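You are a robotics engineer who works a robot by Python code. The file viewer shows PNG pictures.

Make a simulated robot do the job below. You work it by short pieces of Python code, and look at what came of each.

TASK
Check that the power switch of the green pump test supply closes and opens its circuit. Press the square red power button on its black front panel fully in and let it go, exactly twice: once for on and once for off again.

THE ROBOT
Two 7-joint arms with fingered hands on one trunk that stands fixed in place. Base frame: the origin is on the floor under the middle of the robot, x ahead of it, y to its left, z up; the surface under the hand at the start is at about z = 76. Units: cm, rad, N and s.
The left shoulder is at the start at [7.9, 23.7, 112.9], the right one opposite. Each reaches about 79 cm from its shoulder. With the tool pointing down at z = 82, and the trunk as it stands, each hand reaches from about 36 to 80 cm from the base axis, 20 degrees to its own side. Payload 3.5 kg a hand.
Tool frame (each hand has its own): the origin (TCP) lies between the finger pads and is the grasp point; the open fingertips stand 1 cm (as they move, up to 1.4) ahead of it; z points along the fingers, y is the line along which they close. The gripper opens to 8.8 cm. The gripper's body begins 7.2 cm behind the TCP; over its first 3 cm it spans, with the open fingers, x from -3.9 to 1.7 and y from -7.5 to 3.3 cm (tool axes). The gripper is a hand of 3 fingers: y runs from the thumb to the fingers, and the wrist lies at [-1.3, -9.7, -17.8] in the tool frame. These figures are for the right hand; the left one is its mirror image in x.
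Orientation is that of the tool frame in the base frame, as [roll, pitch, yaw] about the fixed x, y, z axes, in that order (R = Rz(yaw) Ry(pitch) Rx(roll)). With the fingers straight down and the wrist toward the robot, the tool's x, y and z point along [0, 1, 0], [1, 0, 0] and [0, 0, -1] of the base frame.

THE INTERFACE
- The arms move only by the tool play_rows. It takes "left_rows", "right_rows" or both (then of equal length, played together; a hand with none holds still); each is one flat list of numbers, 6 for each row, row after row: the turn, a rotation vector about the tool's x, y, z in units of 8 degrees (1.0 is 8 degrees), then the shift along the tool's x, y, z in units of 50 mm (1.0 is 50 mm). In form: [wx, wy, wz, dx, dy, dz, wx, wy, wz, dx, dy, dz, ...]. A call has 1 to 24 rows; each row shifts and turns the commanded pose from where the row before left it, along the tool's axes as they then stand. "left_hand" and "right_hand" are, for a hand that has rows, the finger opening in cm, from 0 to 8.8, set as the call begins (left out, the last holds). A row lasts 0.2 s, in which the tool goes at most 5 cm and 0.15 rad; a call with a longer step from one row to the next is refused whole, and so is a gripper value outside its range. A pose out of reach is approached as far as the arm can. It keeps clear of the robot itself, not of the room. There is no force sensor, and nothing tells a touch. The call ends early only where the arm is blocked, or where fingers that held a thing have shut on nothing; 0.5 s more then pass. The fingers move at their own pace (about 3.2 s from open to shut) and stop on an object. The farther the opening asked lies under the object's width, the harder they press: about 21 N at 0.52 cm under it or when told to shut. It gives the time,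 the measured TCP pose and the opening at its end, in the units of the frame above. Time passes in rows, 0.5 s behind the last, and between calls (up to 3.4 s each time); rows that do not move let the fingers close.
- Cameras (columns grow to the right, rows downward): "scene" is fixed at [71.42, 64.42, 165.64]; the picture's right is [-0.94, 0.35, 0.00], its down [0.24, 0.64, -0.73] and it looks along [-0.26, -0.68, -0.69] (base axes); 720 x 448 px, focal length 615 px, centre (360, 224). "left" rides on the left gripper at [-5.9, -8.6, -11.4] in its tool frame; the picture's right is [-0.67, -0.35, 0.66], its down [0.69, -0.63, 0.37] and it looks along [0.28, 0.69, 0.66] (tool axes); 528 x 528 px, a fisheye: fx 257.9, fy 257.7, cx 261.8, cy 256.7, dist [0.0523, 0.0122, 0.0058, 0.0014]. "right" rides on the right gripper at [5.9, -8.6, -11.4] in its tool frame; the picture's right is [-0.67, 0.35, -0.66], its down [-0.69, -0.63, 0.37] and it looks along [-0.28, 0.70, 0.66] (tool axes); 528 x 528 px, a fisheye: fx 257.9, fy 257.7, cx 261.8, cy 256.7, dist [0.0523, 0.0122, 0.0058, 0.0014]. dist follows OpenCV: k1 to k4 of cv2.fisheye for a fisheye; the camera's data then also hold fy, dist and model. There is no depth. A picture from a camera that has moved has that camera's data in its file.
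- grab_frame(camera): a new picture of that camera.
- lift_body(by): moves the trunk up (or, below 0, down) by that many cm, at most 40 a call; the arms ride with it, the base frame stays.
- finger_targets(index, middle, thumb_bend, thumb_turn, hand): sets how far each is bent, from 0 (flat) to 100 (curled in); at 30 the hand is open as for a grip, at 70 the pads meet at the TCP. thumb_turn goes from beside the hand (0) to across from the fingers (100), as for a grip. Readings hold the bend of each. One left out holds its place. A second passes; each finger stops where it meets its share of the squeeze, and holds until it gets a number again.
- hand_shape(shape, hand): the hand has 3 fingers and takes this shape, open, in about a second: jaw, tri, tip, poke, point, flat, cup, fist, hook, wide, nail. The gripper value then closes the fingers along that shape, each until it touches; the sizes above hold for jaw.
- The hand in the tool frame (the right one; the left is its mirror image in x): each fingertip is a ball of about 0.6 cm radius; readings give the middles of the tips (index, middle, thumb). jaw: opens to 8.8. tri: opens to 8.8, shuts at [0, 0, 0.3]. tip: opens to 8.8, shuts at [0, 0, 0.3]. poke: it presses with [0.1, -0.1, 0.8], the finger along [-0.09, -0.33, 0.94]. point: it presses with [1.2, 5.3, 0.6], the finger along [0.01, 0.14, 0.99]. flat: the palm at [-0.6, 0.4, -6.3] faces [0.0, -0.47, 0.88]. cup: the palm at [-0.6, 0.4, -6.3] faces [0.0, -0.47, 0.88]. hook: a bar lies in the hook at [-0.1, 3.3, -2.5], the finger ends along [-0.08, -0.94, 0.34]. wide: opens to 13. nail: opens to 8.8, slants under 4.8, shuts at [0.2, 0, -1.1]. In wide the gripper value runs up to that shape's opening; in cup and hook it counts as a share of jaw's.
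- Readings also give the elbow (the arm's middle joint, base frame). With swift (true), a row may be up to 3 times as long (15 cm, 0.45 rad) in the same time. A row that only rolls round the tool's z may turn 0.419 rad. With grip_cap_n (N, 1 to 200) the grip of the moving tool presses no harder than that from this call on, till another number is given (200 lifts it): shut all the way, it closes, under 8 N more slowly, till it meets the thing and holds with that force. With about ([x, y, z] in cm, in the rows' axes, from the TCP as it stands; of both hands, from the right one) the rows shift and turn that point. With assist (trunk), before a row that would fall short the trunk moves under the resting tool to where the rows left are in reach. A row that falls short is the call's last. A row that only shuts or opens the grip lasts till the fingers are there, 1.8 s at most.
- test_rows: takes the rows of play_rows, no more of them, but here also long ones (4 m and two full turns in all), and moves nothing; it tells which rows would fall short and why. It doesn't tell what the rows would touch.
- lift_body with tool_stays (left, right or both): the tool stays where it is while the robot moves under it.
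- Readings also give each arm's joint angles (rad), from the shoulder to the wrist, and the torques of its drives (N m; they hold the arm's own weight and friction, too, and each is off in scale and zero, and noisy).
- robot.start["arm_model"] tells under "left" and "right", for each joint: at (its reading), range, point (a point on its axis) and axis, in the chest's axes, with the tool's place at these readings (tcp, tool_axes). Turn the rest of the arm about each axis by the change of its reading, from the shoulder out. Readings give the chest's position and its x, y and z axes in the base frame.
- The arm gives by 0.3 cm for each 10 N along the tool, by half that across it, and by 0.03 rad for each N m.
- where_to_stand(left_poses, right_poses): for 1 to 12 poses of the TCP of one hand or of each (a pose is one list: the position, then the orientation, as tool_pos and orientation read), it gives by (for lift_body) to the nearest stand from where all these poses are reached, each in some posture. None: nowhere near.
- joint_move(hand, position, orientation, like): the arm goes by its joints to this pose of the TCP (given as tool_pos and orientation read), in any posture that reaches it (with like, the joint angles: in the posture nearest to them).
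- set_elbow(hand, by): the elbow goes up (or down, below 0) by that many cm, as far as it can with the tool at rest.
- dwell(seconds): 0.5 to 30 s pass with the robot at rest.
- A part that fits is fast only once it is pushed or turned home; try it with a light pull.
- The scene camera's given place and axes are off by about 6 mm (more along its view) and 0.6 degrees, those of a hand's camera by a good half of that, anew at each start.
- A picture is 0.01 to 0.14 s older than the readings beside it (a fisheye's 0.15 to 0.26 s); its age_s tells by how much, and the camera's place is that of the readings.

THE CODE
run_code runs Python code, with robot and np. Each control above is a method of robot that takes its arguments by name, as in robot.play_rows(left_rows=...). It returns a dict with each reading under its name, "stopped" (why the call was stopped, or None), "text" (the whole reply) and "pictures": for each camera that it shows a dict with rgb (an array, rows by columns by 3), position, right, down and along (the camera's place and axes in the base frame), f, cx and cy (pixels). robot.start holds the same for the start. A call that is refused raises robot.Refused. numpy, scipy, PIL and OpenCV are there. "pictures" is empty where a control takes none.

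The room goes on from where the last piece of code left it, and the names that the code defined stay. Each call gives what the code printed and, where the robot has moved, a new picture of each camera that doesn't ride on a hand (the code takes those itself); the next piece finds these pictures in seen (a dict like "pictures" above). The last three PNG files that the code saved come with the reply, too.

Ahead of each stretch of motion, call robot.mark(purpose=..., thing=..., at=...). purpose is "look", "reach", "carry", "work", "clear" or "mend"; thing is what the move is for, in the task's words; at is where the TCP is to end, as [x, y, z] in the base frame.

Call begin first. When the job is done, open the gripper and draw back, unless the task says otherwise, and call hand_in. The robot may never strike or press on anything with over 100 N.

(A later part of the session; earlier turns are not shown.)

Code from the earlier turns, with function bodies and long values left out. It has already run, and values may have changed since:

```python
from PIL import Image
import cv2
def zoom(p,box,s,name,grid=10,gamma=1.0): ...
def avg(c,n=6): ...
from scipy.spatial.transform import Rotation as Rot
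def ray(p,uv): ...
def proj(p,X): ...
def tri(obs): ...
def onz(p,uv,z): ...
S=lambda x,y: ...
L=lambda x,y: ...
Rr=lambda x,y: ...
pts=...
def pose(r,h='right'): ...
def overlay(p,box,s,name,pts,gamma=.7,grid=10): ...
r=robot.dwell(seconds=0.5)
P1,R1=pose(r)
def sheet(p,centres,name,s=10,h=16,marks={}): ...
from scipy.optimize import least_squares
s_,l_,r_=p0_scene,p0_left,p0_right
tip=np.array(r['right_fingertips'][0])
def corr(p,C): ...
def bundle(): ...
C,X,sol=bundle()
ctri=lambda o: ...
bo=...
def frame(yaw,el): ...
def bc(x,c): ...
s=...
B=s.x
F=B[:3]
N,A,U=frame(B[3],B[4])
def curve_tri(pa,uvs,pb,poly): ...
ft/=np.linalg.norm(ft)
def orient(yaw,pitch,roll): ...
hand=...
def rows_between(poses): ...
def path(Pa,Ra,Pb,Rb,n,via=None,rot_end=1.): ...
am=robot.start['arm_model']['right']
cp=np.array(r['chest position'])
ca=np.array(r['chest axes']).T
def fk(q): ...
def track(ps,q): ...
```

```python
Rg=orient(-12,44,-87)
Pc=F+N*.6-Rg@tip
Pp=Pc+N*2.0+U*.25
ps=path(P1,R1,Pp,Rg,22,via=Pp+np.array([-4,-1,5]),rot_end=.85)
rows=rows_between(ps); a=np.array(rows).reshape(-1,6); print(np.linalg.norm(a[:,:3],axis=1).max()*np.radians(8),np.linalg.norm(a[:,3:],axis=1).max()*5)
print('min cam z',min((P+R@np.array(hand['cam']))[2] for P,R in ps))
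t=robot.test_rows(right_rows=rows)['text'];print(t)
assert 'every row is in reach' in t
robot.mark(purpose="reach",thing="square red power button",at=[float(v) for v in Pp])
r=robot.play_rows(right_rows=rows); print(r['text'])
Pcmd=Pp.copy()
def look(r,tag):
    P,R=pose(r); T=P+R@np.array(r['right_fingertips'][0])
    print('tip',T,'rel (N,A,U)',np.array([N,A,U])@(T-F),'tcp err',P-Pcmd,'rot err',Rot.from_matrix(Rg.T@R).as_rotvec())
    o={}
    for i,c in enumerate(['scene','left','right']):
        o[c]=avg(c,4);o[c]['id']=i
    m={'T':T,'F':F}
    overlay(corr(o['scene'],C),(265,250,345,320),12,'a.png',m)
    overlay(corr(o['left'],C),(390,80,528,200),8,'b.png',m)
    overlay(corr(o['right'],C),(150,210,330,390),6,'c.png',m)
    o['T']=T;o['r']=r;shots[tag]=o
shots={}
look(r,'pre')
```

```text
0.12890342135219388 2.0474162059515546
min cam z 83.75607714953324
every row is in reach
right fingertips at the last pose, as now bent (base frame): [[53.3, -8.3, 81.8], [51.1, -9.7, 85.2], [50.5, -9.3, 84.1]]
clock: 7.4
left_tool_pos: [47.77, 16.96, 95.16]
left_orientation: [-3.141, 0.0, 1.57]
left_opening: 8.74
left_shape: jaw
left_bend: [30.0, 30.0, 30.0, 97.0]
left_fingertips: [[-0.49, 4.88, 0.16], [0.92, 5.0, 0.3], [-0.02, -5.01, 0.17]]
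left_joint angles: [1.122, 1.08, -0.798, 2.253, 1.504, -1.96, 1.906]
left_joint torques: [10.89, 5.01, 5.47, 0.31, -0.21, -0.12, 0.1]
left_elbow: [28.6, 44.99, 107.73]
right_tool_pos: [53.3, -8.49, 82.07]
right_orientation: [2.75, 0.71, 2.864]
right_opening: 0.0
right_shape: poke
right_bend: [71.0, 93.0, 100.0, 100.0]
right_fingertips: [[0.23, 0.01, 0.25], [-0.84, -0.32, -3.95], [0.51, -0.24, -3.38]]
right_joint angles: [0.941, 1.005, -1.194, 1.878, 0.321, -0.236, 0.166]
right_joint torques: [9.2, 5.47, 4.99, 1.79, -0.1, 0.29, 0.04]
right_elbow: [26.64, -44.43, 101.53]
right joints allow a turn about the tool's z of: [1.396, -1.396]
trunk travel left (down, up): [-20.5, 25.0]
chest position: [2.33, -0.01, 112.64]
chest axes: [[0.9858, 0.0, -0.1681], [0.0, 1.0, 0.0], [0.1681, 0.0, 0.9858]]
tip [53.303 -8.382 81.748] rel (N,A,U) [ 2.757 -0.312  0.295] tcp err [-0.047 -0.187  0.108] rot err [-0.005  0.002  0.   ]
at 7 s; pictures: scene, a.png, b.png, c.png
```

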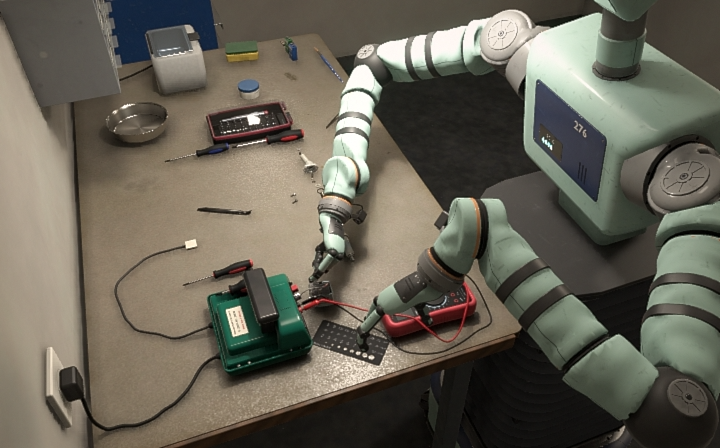

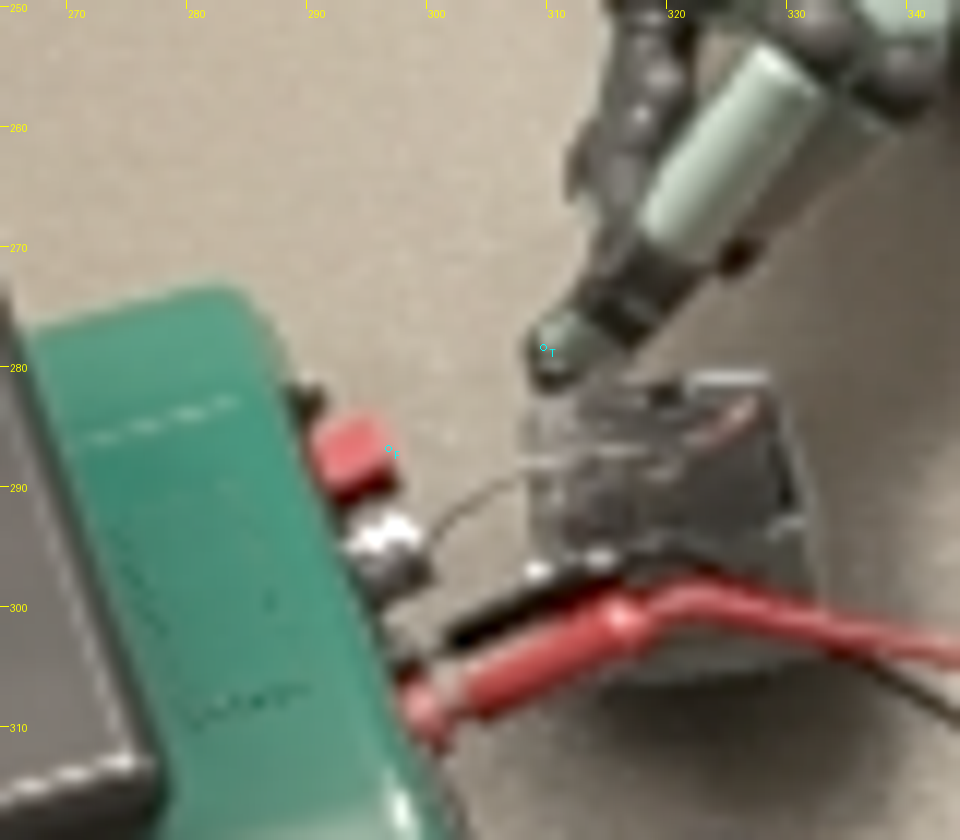

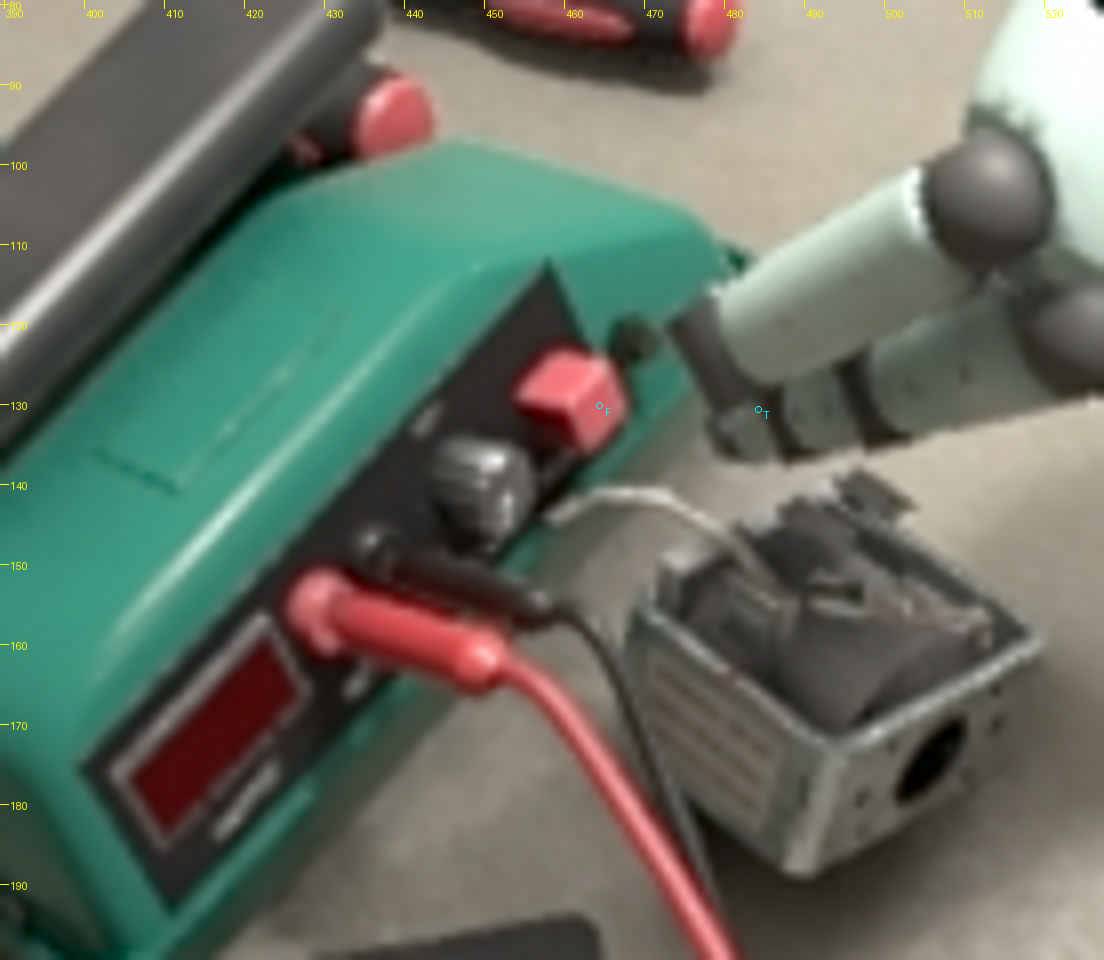

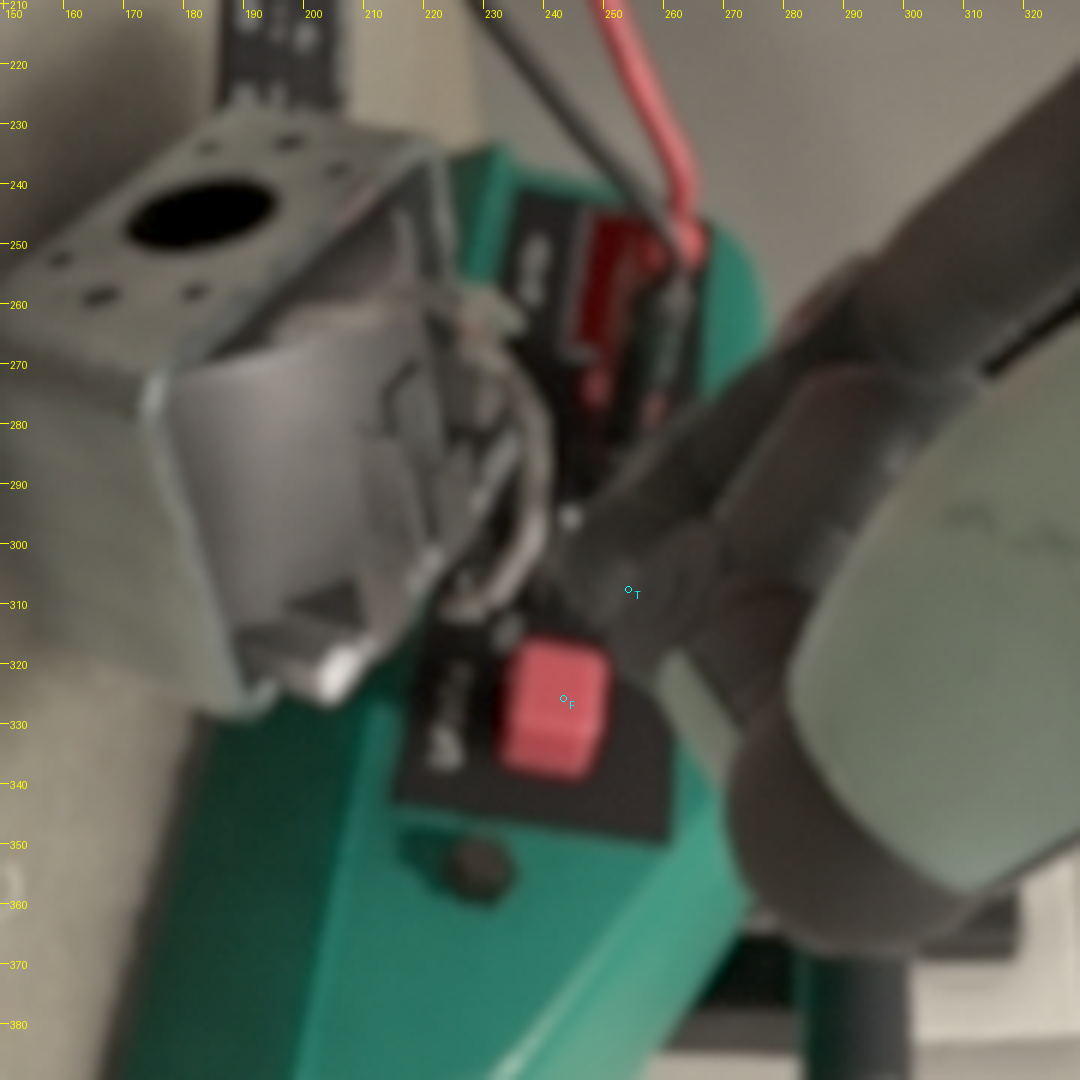

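```python
o=shots['pre']
for c,i in zip(['scene','left','right'],range(3)): o[c]=avg(c,12);o[c]['id']=i
zoom(o['scene'],(285,265,325,297),26,'a.png',grid=2,gamma=.7)
zoom(o['left'],(450,112,500,148),22,'b.png',grid=2,gamma=.7)
q=dict(o['right']); q['rgb']=np.clip(q['rgb'].astype(float)*3,0,255).astype(np.uint8)
zoom(q,(220,280,280,345),16,'c.png',grid=5,gamma=.8)
```

```text
at 7 s; pictures: a.png, b.png, c.png
```

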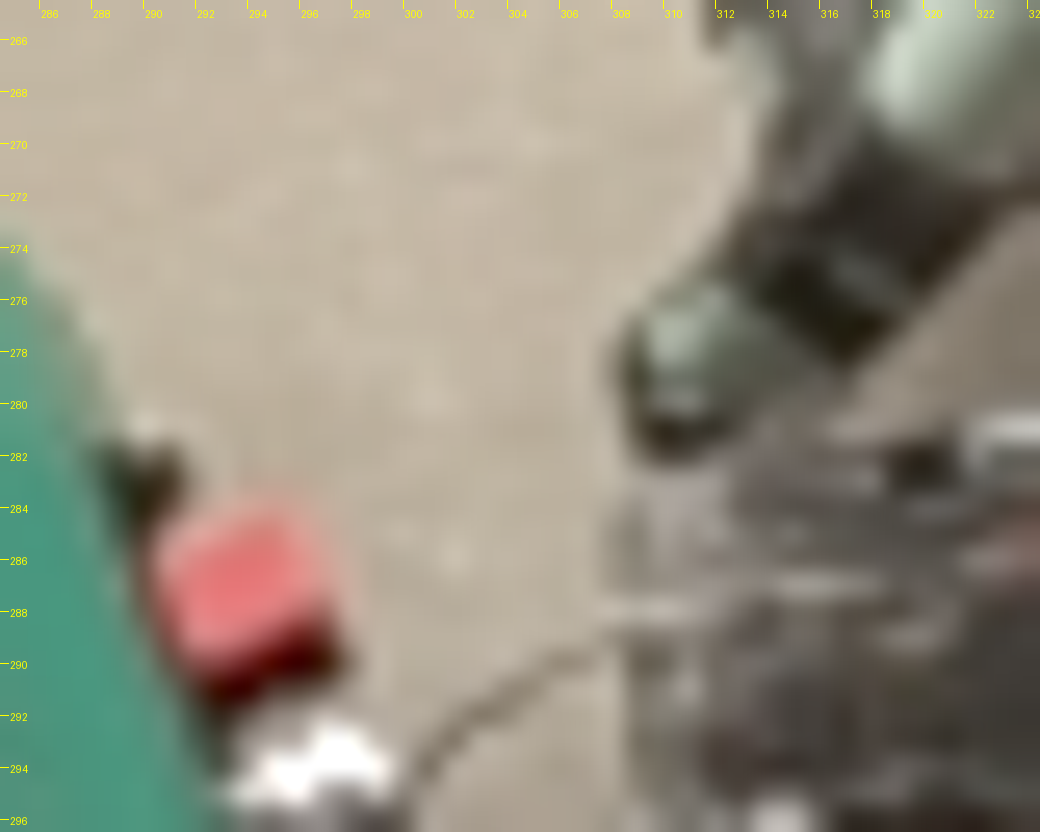

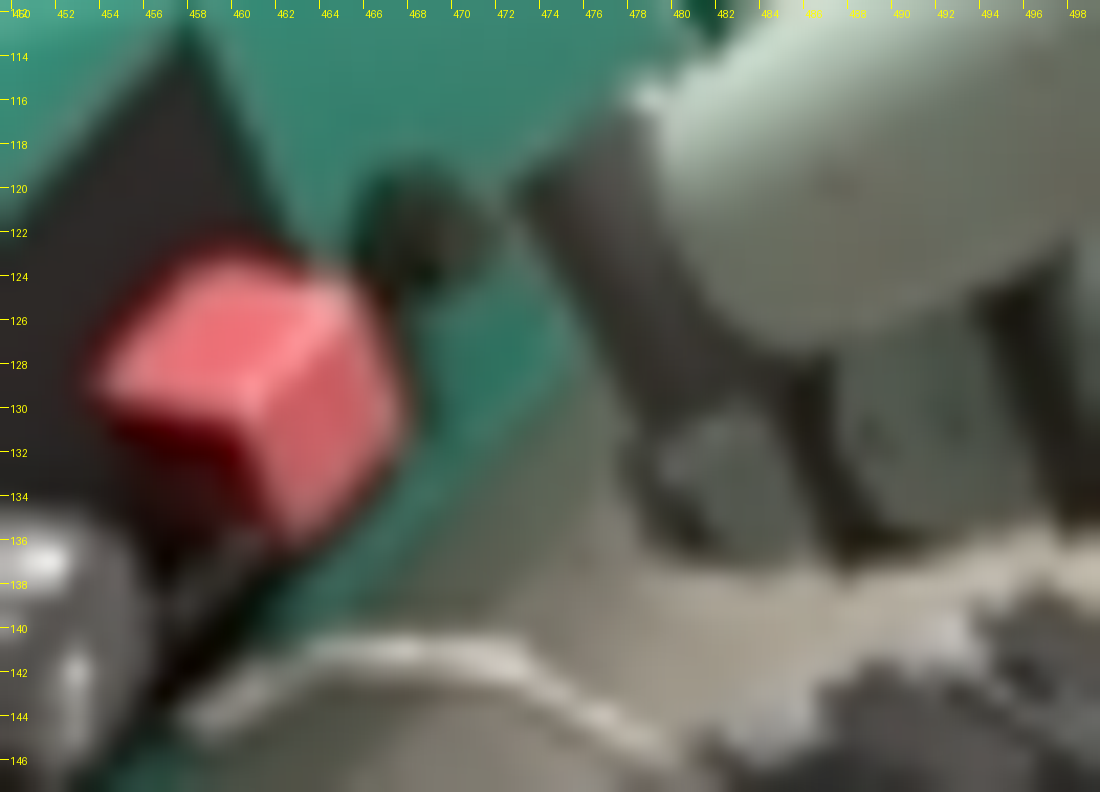

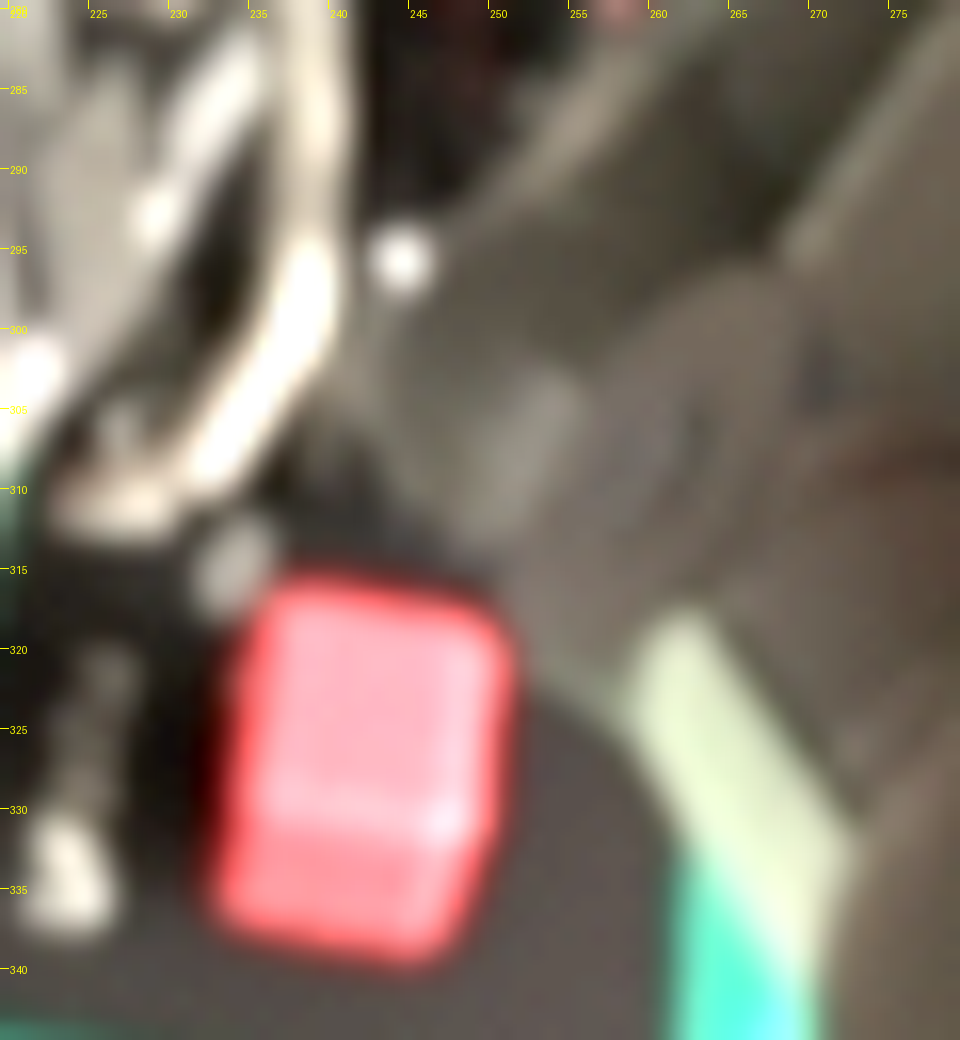

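```python
Tv,e=ctri([(o['scene'],(311.2,279.3)),(o['left'],(482.4,132.8)),(o['right'],(252,303.5))]);print(Tv,e)
Fv,e=ctri([(o['scene'],(296.8,286.9)),(o['left'],(464.1,130.4)),(o['right'],(242.6,323.9))]);print(Fv,e)
M=np.array([N,A,U]);print('rel',M@(Tv-Fv))
P,R=pose(r);print('by reading',M@(P+R@tip-F))
print('mPIP',ctri([(o['scene'],(311.5,264.5)),(o['left'],(473,120.5))]))
print('green top edge',ctri([(o['scene'],(288,288)),(o['left'],(445,116))]))
print(r['right_joint torques'])
zoom(o['left'],(0,0,528,528),2,'a.png',grid=50)
zoom(o['scene'],(370,270,490,350),8,'b.png',gamma=.7)
zoom(o['right'],(0,0,528,528),2,'c.png',grid=50,gamma=.7)
```

```text
[53.236 -8.097 81.666] [array([-0.529,  0.45 ]), array([1.057, 0.265]), array([ 1.271, -0.275])]
[55.898 -7.999 80.786] [array([0.24 , 0.285]), array([0.092, 0.283]), array([0.868, 1.145])]
rel [ 2.796 -0.1    0.206]
by reading [ 2.673 -0.186  0.344]
mPIP (array([52.992, -6.783, 85.829]), [array([1.491, 4.319]), array([ 2.218, -7.967])])
green top edge (array([57.786, -7.108, 82.708]), [array([-0.51, -1.59]), array([-0.719,  2.465])])
[9.2, 5.47, 4.99, 1.79, -0.1, 0.29, 0.04]
at 7 s; pictures: a.png, b.png, c.png
```

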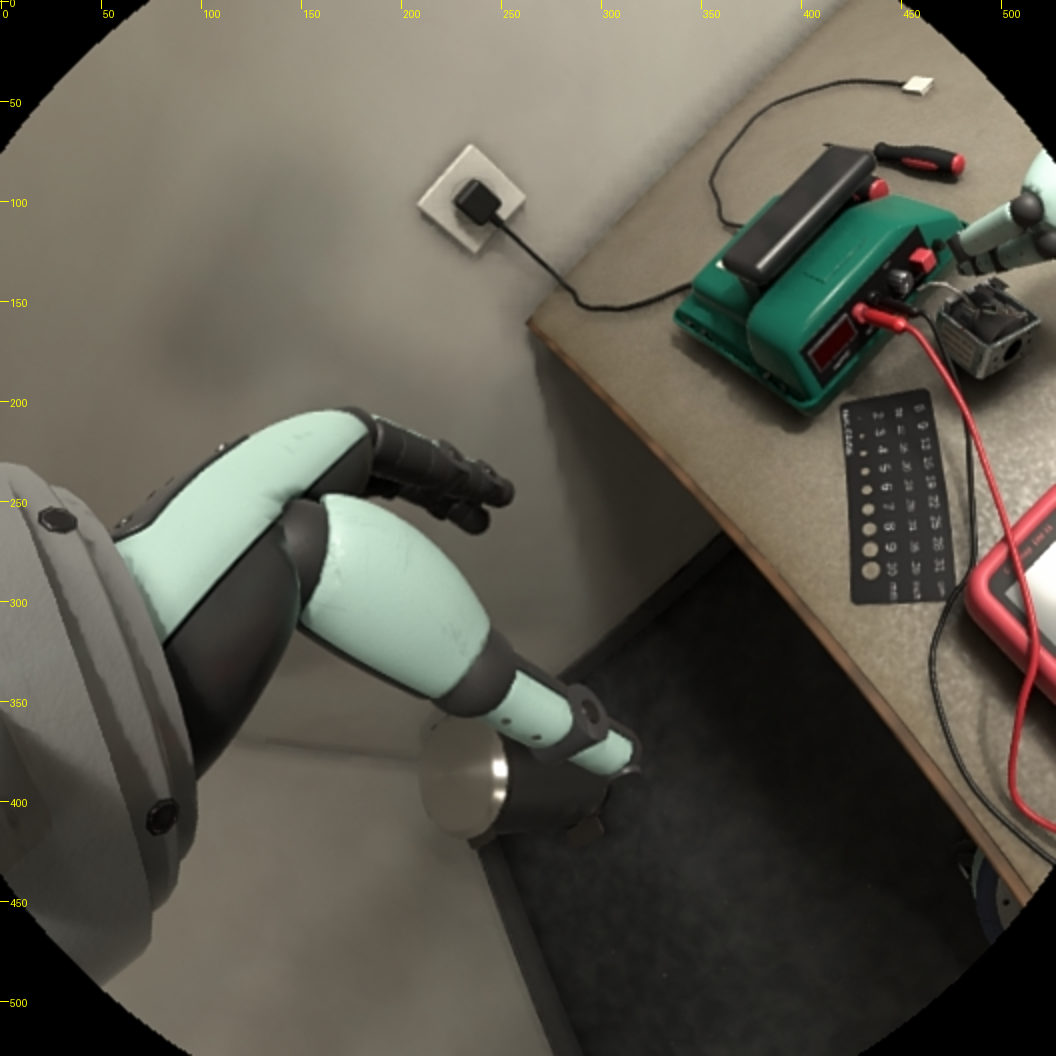

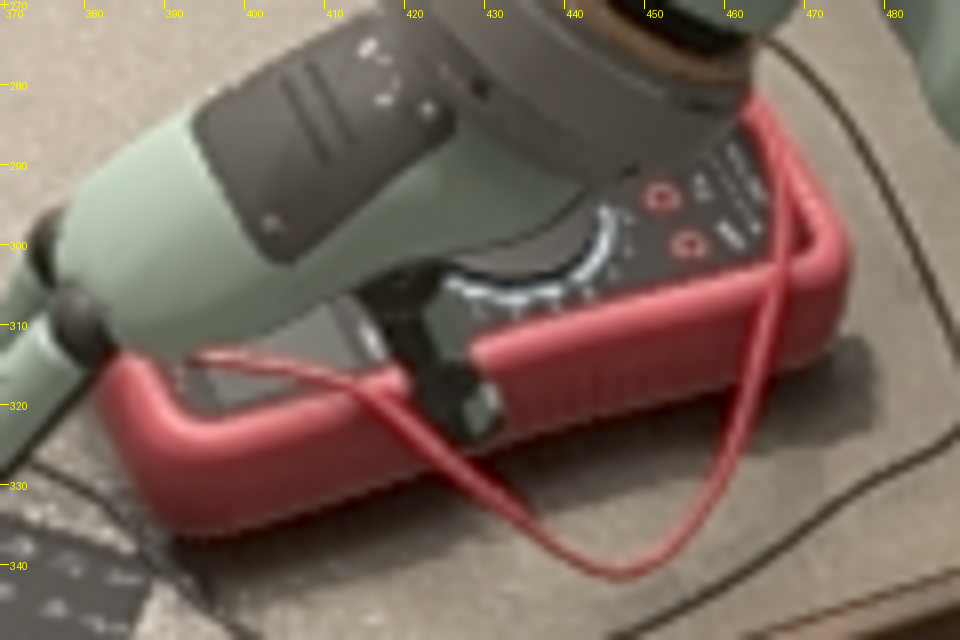

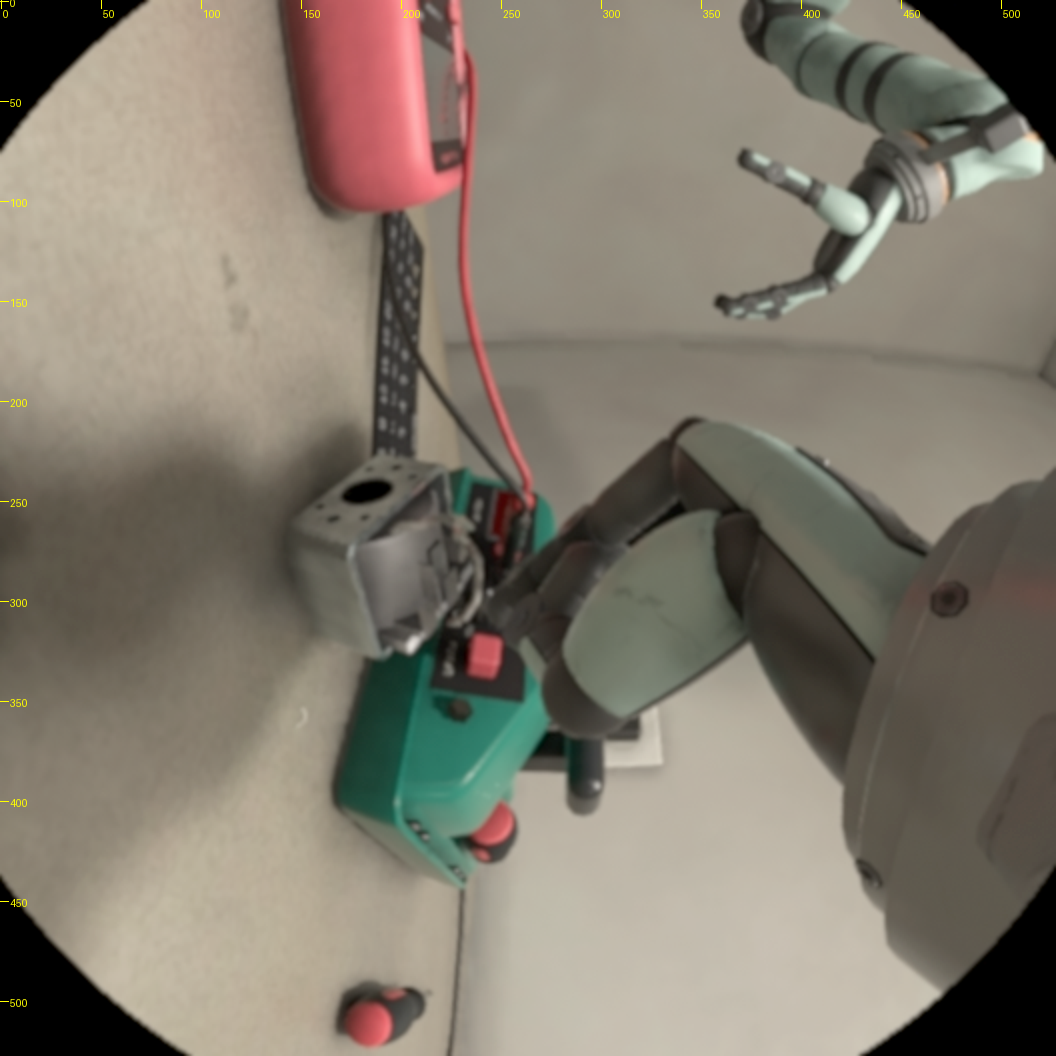

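```python
def go(pl):
    global Pcmd
    ps=[(Pcmd,Rg)]+[(np.array(p),Rg) for p in pl]
    r=robot.play_rows(right_rows=rows_between(ps)); Pcmd=ps[-1][0].copy()
    print('stopped',r['stopped'],'clock',r['clock'],'tq',r['right_joint torques'],'tips',r['right_fingertips'][0],r['right_bend'])
    return r
lat=A*.08-U*.22
Pax=Pp+lat
robot.mark(purpose="work",thing="square red power button",at=[float(v) for v in Pax-N*2.55])
r=go([Pp+lat*f-N*d for f,d in [(.1,.35),(.4,.9),(.75,1.4),(1,1.8),(1,2.05),(1,2.25),(1,2.42),(1,2.55)]])
def look2(r,tag):
    look(r,tag); o=shots[tag]
    zoom(o['scene'],(275,262,335,312),18,'a.png',grid=5,gamma=.7)
    zoom(o['left'],(390,90,510,200),9,'b.png',gamma=.7)
    zoom(o['right'],(200,230,310,370),8,'c.png',gamma=.6)
look2(r,'p1a')
```

```text
stopped None clock 9.4 tq [10.2, 5.55, 5.3, 0.05, -0.12, -0.06, -0.07] tips [0.17, -0.06, 0.22] [71.0, 93.0, 100.0, 100.0]
tip [55.646 -8.428 81.058] rel (N,A,U) [ 0.317 -0.356  0.195] tcp err [-0.147 -0.225  0.212] rot err [-0.005  0.002  0.   ]
at 9 s; pictures: scene, a.png, b.png, c.png
```

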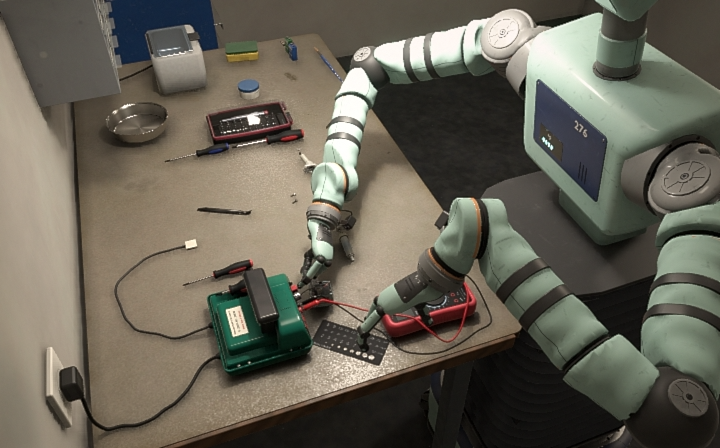

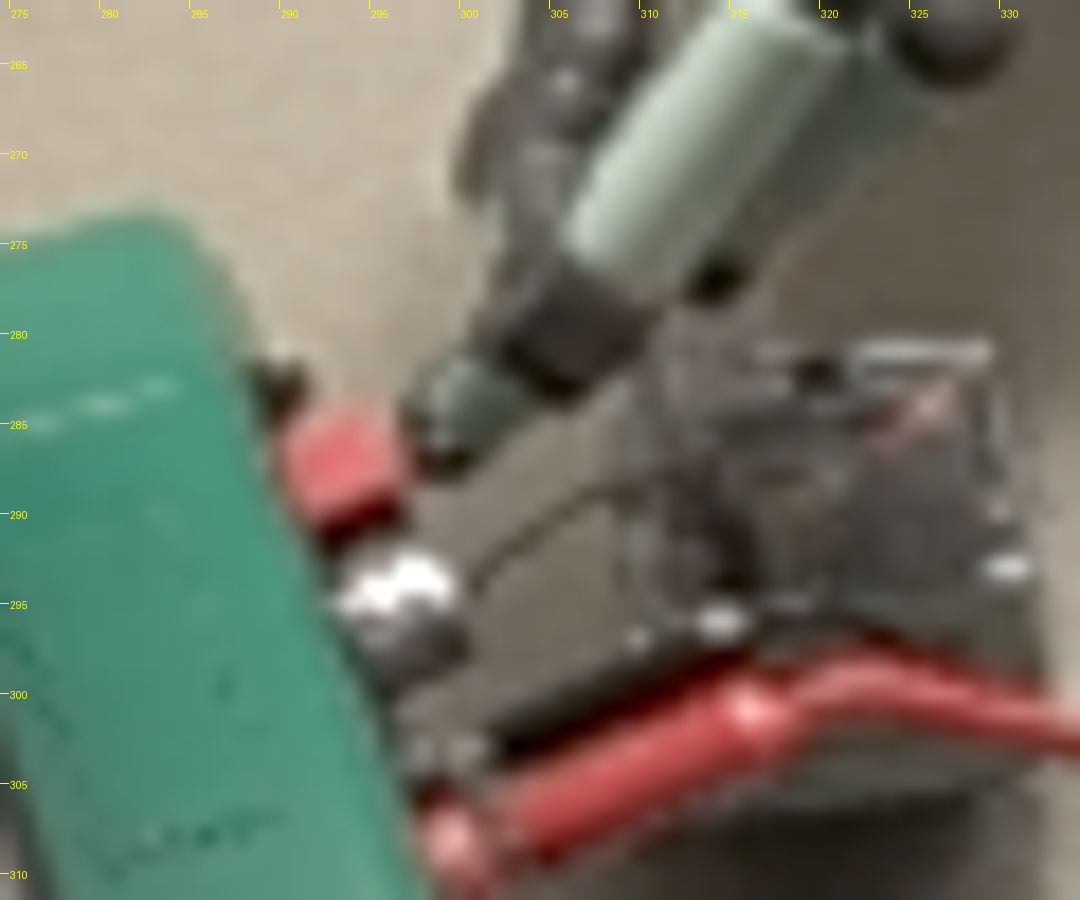

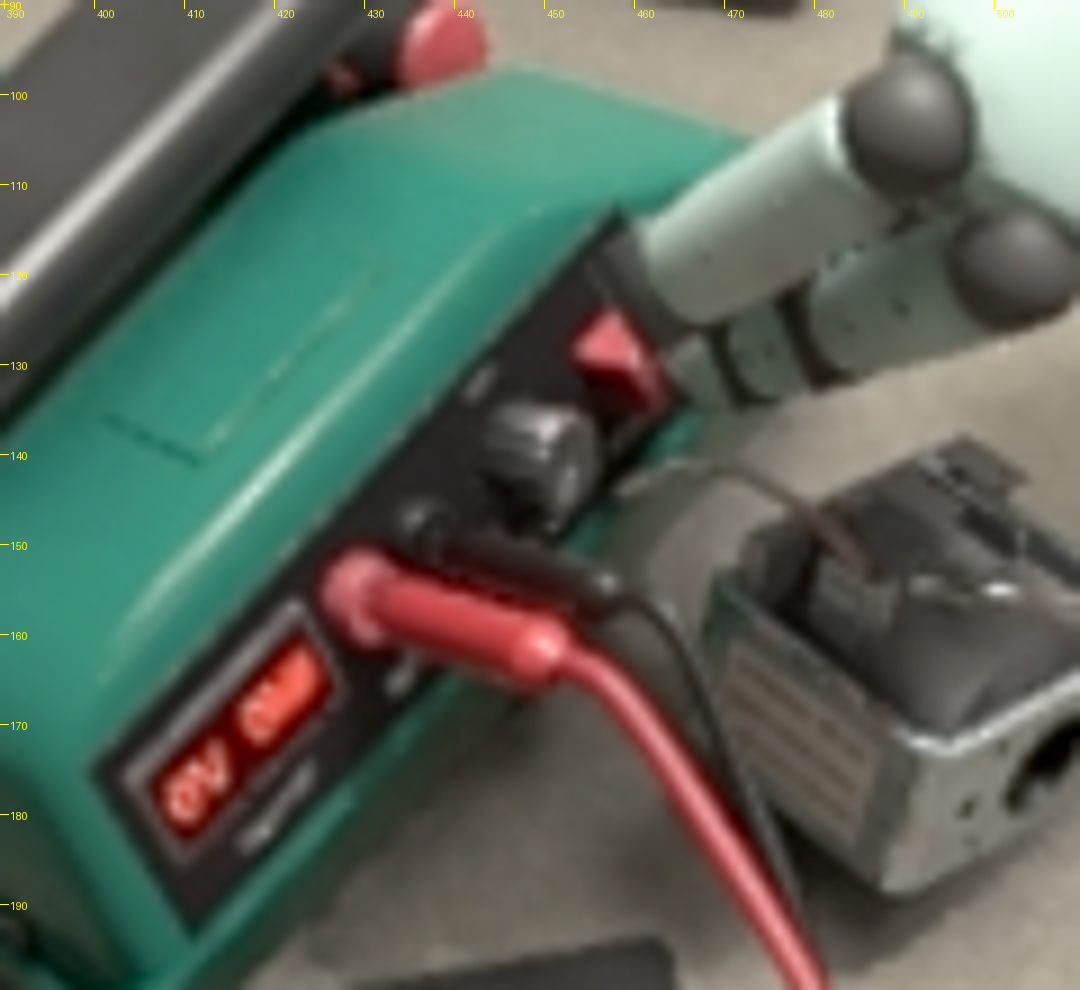

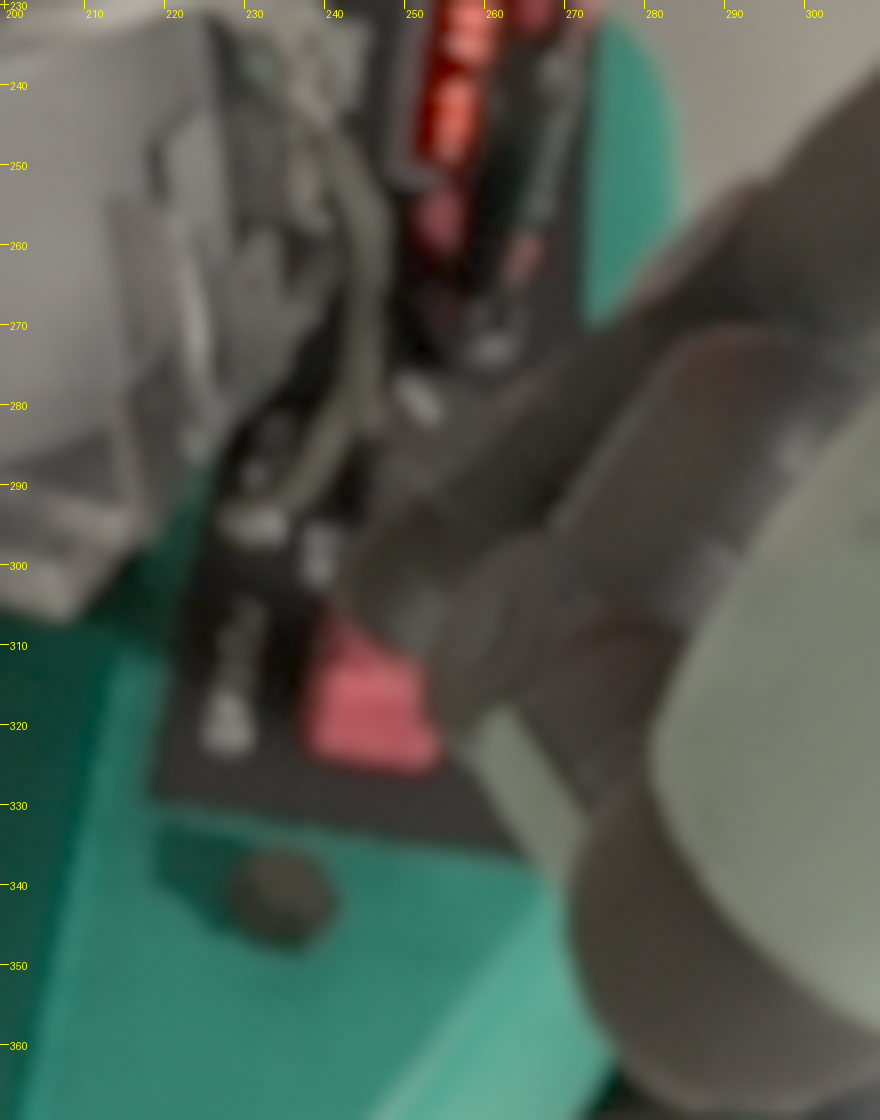

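```python
def force(r,r0):
    q=np.array(r['right_joint angles']); J=np.array([(fk(q+1e-4*np.eye(7)[i])[0]-fk(q)[0])/1e-4/100 for i in range(7)])
    dt=np.array(r['right_joint torques'])-np.array(r0['right_joint torques']); w=1/np.array([.4,.4,.3,.3,.06,.06,.04])
    f=np.linalg.lstsq(J*w[:,None],dt*w,rcond=None)[0]
    print('dt',dt,'per N',J@-N,'force (N,A,U)',M@f)
force(r,shots['pre']['r'])
def compare(tags,name='a.png'):
    out=Image.new('RGB',(480*len(tags),960))
    for i,t in enumerate(tags):
        for j,(c,b) in enumerate([('scene',(284,276,308,300)),('left',(448,118,472,142))]):
            a=(255*(shots[t][c]['rgb']/255.)**.7).astype(np.uint8)
            out.paste(Image.fromarray(a).crop(b).resize((480,480),Image.BICUBIC),(480*i,480*j))
    out.save(name)
    from scipy.ndimage import map_coordinates
    ds=np.arange(-1.3,.35,.1); print(ds.round(1))
    for c,off in [('scene',A*.1),('left',A*.4)]:
        for t in tags:
            p=corr(shots['pre'][c],C); uv=proj(p,F+off+U*.49+ds[:,None]*N); im=shots[t][c]['rgb'].astype(float)
            print(c,t,map_coordinates(im[...,0],[uv[:,1],uv[:,0]],order=3).round().astype(int))
    for t in tags:
        g=lambda t:cv2.cvtColor(shots[t]['scene']['rgb'][295:375,205:290],cv2.COLOR_RGB2GRAY).astype(np.float32)
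        print(t,'body shift px',cv2.findTransformECC(g('pre'),g(t),np.eye(2,3,dtype=np.float32),cv2.MOTION_TRANSLATION)[1][:,2])
compare(['pre','p1a'])
```

```text
dt [ 1.    0.08  0.31 -1.74 -0.02 -0.35 -0.11] per N [ 0.142  0.175  0.16  -0.34  -0.038 -0.104 -0.023] force (N,A,U) [-5.575  1.846 -1.051]
[-1.3 -1.2 -1.1 -1.  -0.9 -0.8 -0.7 -0.6 -0.5 -0.4 -0.3 -0.2 -0.1  0.
  0.1  0.2  0.3]
scene pre [ 67  75  97 143 192 217 221 220 220 218 217 215 213 208 196 183 174]
scene p1a [ 69  90 129 169 190 198 208 215 215 214 214 210 190 154 101  56  38]
left pre [ 26  35  62 112 166 201 211 217 224 225 226 231 243 243 218 196 188]
left p1a [ 40  75 127 177 208 218 218 215 210 203 204 199 145  87  67  63  63]
pre body shift px [ 0. -0.]
p1a body shift px [0.001 0.001]
at 9 s; pictures: a.png
```

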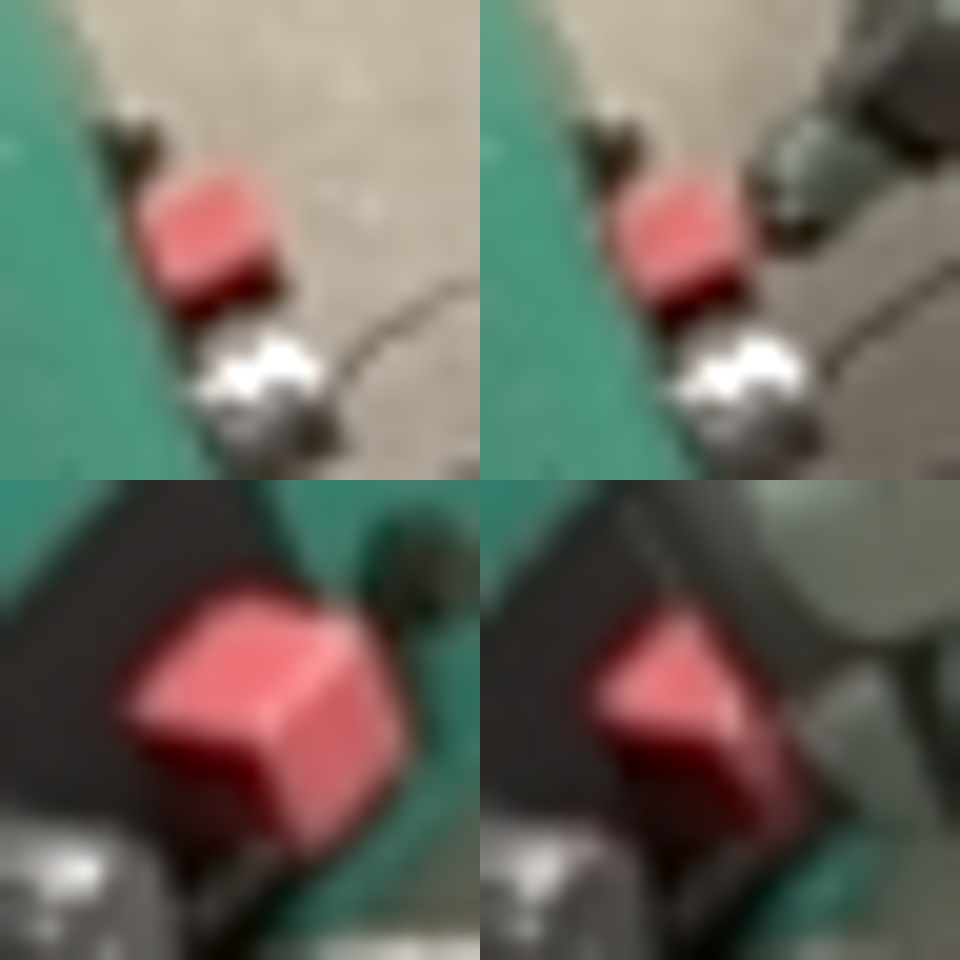

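```python
robot.mark(purpose="work",thing="square red power button",at=[float(v) for v in Pax-N*2.67])
r=go([Pax-N*2.67])
look2(r,'p1b'); force(r,shots['pre']['r']); compare(['pre','p1a','p1b'])
```

```text
stopped None clock 10.0 tq [10.06, 5.88, 5.57, 0.02, -0.22, -0.2, -0.07] tips [0.17, -0.06, 0.22] [71.0, 93.0, 100.0, 100.0]
tip [55.676 -8.408 81.008] rel (N,A,U) [ 0.276 -0.335  0.154] tcp err [-0.234 -0.205  0.191] rot err [-0.006  0.002 -0.001]
dt [ 0.86  0.41  0.58 -1.77 -0.12 -0.49 -0.11] per N [ 0.142  0.177  0.16  -0.34  -0.037 -0.105 -0.023] force (N,A,U) [-5.869  1.162 -0.736]
[-1.3 -1.2 -1.1 -1.  -0.9 -0.8 -0.7 -0.6 -0.5 -0.4 -0.3 -0.2 -0.1  0.
  0.1  0.2  0.3]
scene pre [ 67  75  97 143 192 217 221 220 220 218 217 215 213 208 196 183 174]
scene p1a [ 69  90 129 169 190 198 208 215 215 214 214 210 190 154 101  56  38]
scene p1b [ 67  89 129 170 189 197 208 214 212 214 215 197 157 105  61  47  58]
left pre [ 26  35  62 112 166 201 211 217 224 225 226 231 243 243 218 196 188]
left p1a [ 40  75 127 177 208 218 218 215 210 203 204 199 145  87  67  63  63]
left p1b [ 43  81 136 184 213 220 214 213 214 211 177 116  93  95  90  77  70]
pre body shift px [ 0. -0.]
p1a body shift px [0.001 0.001]
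p1b body shift px [ 0.011 -0.006]
at 10 s; pictures: scene, b.png, c.png, a.png
```

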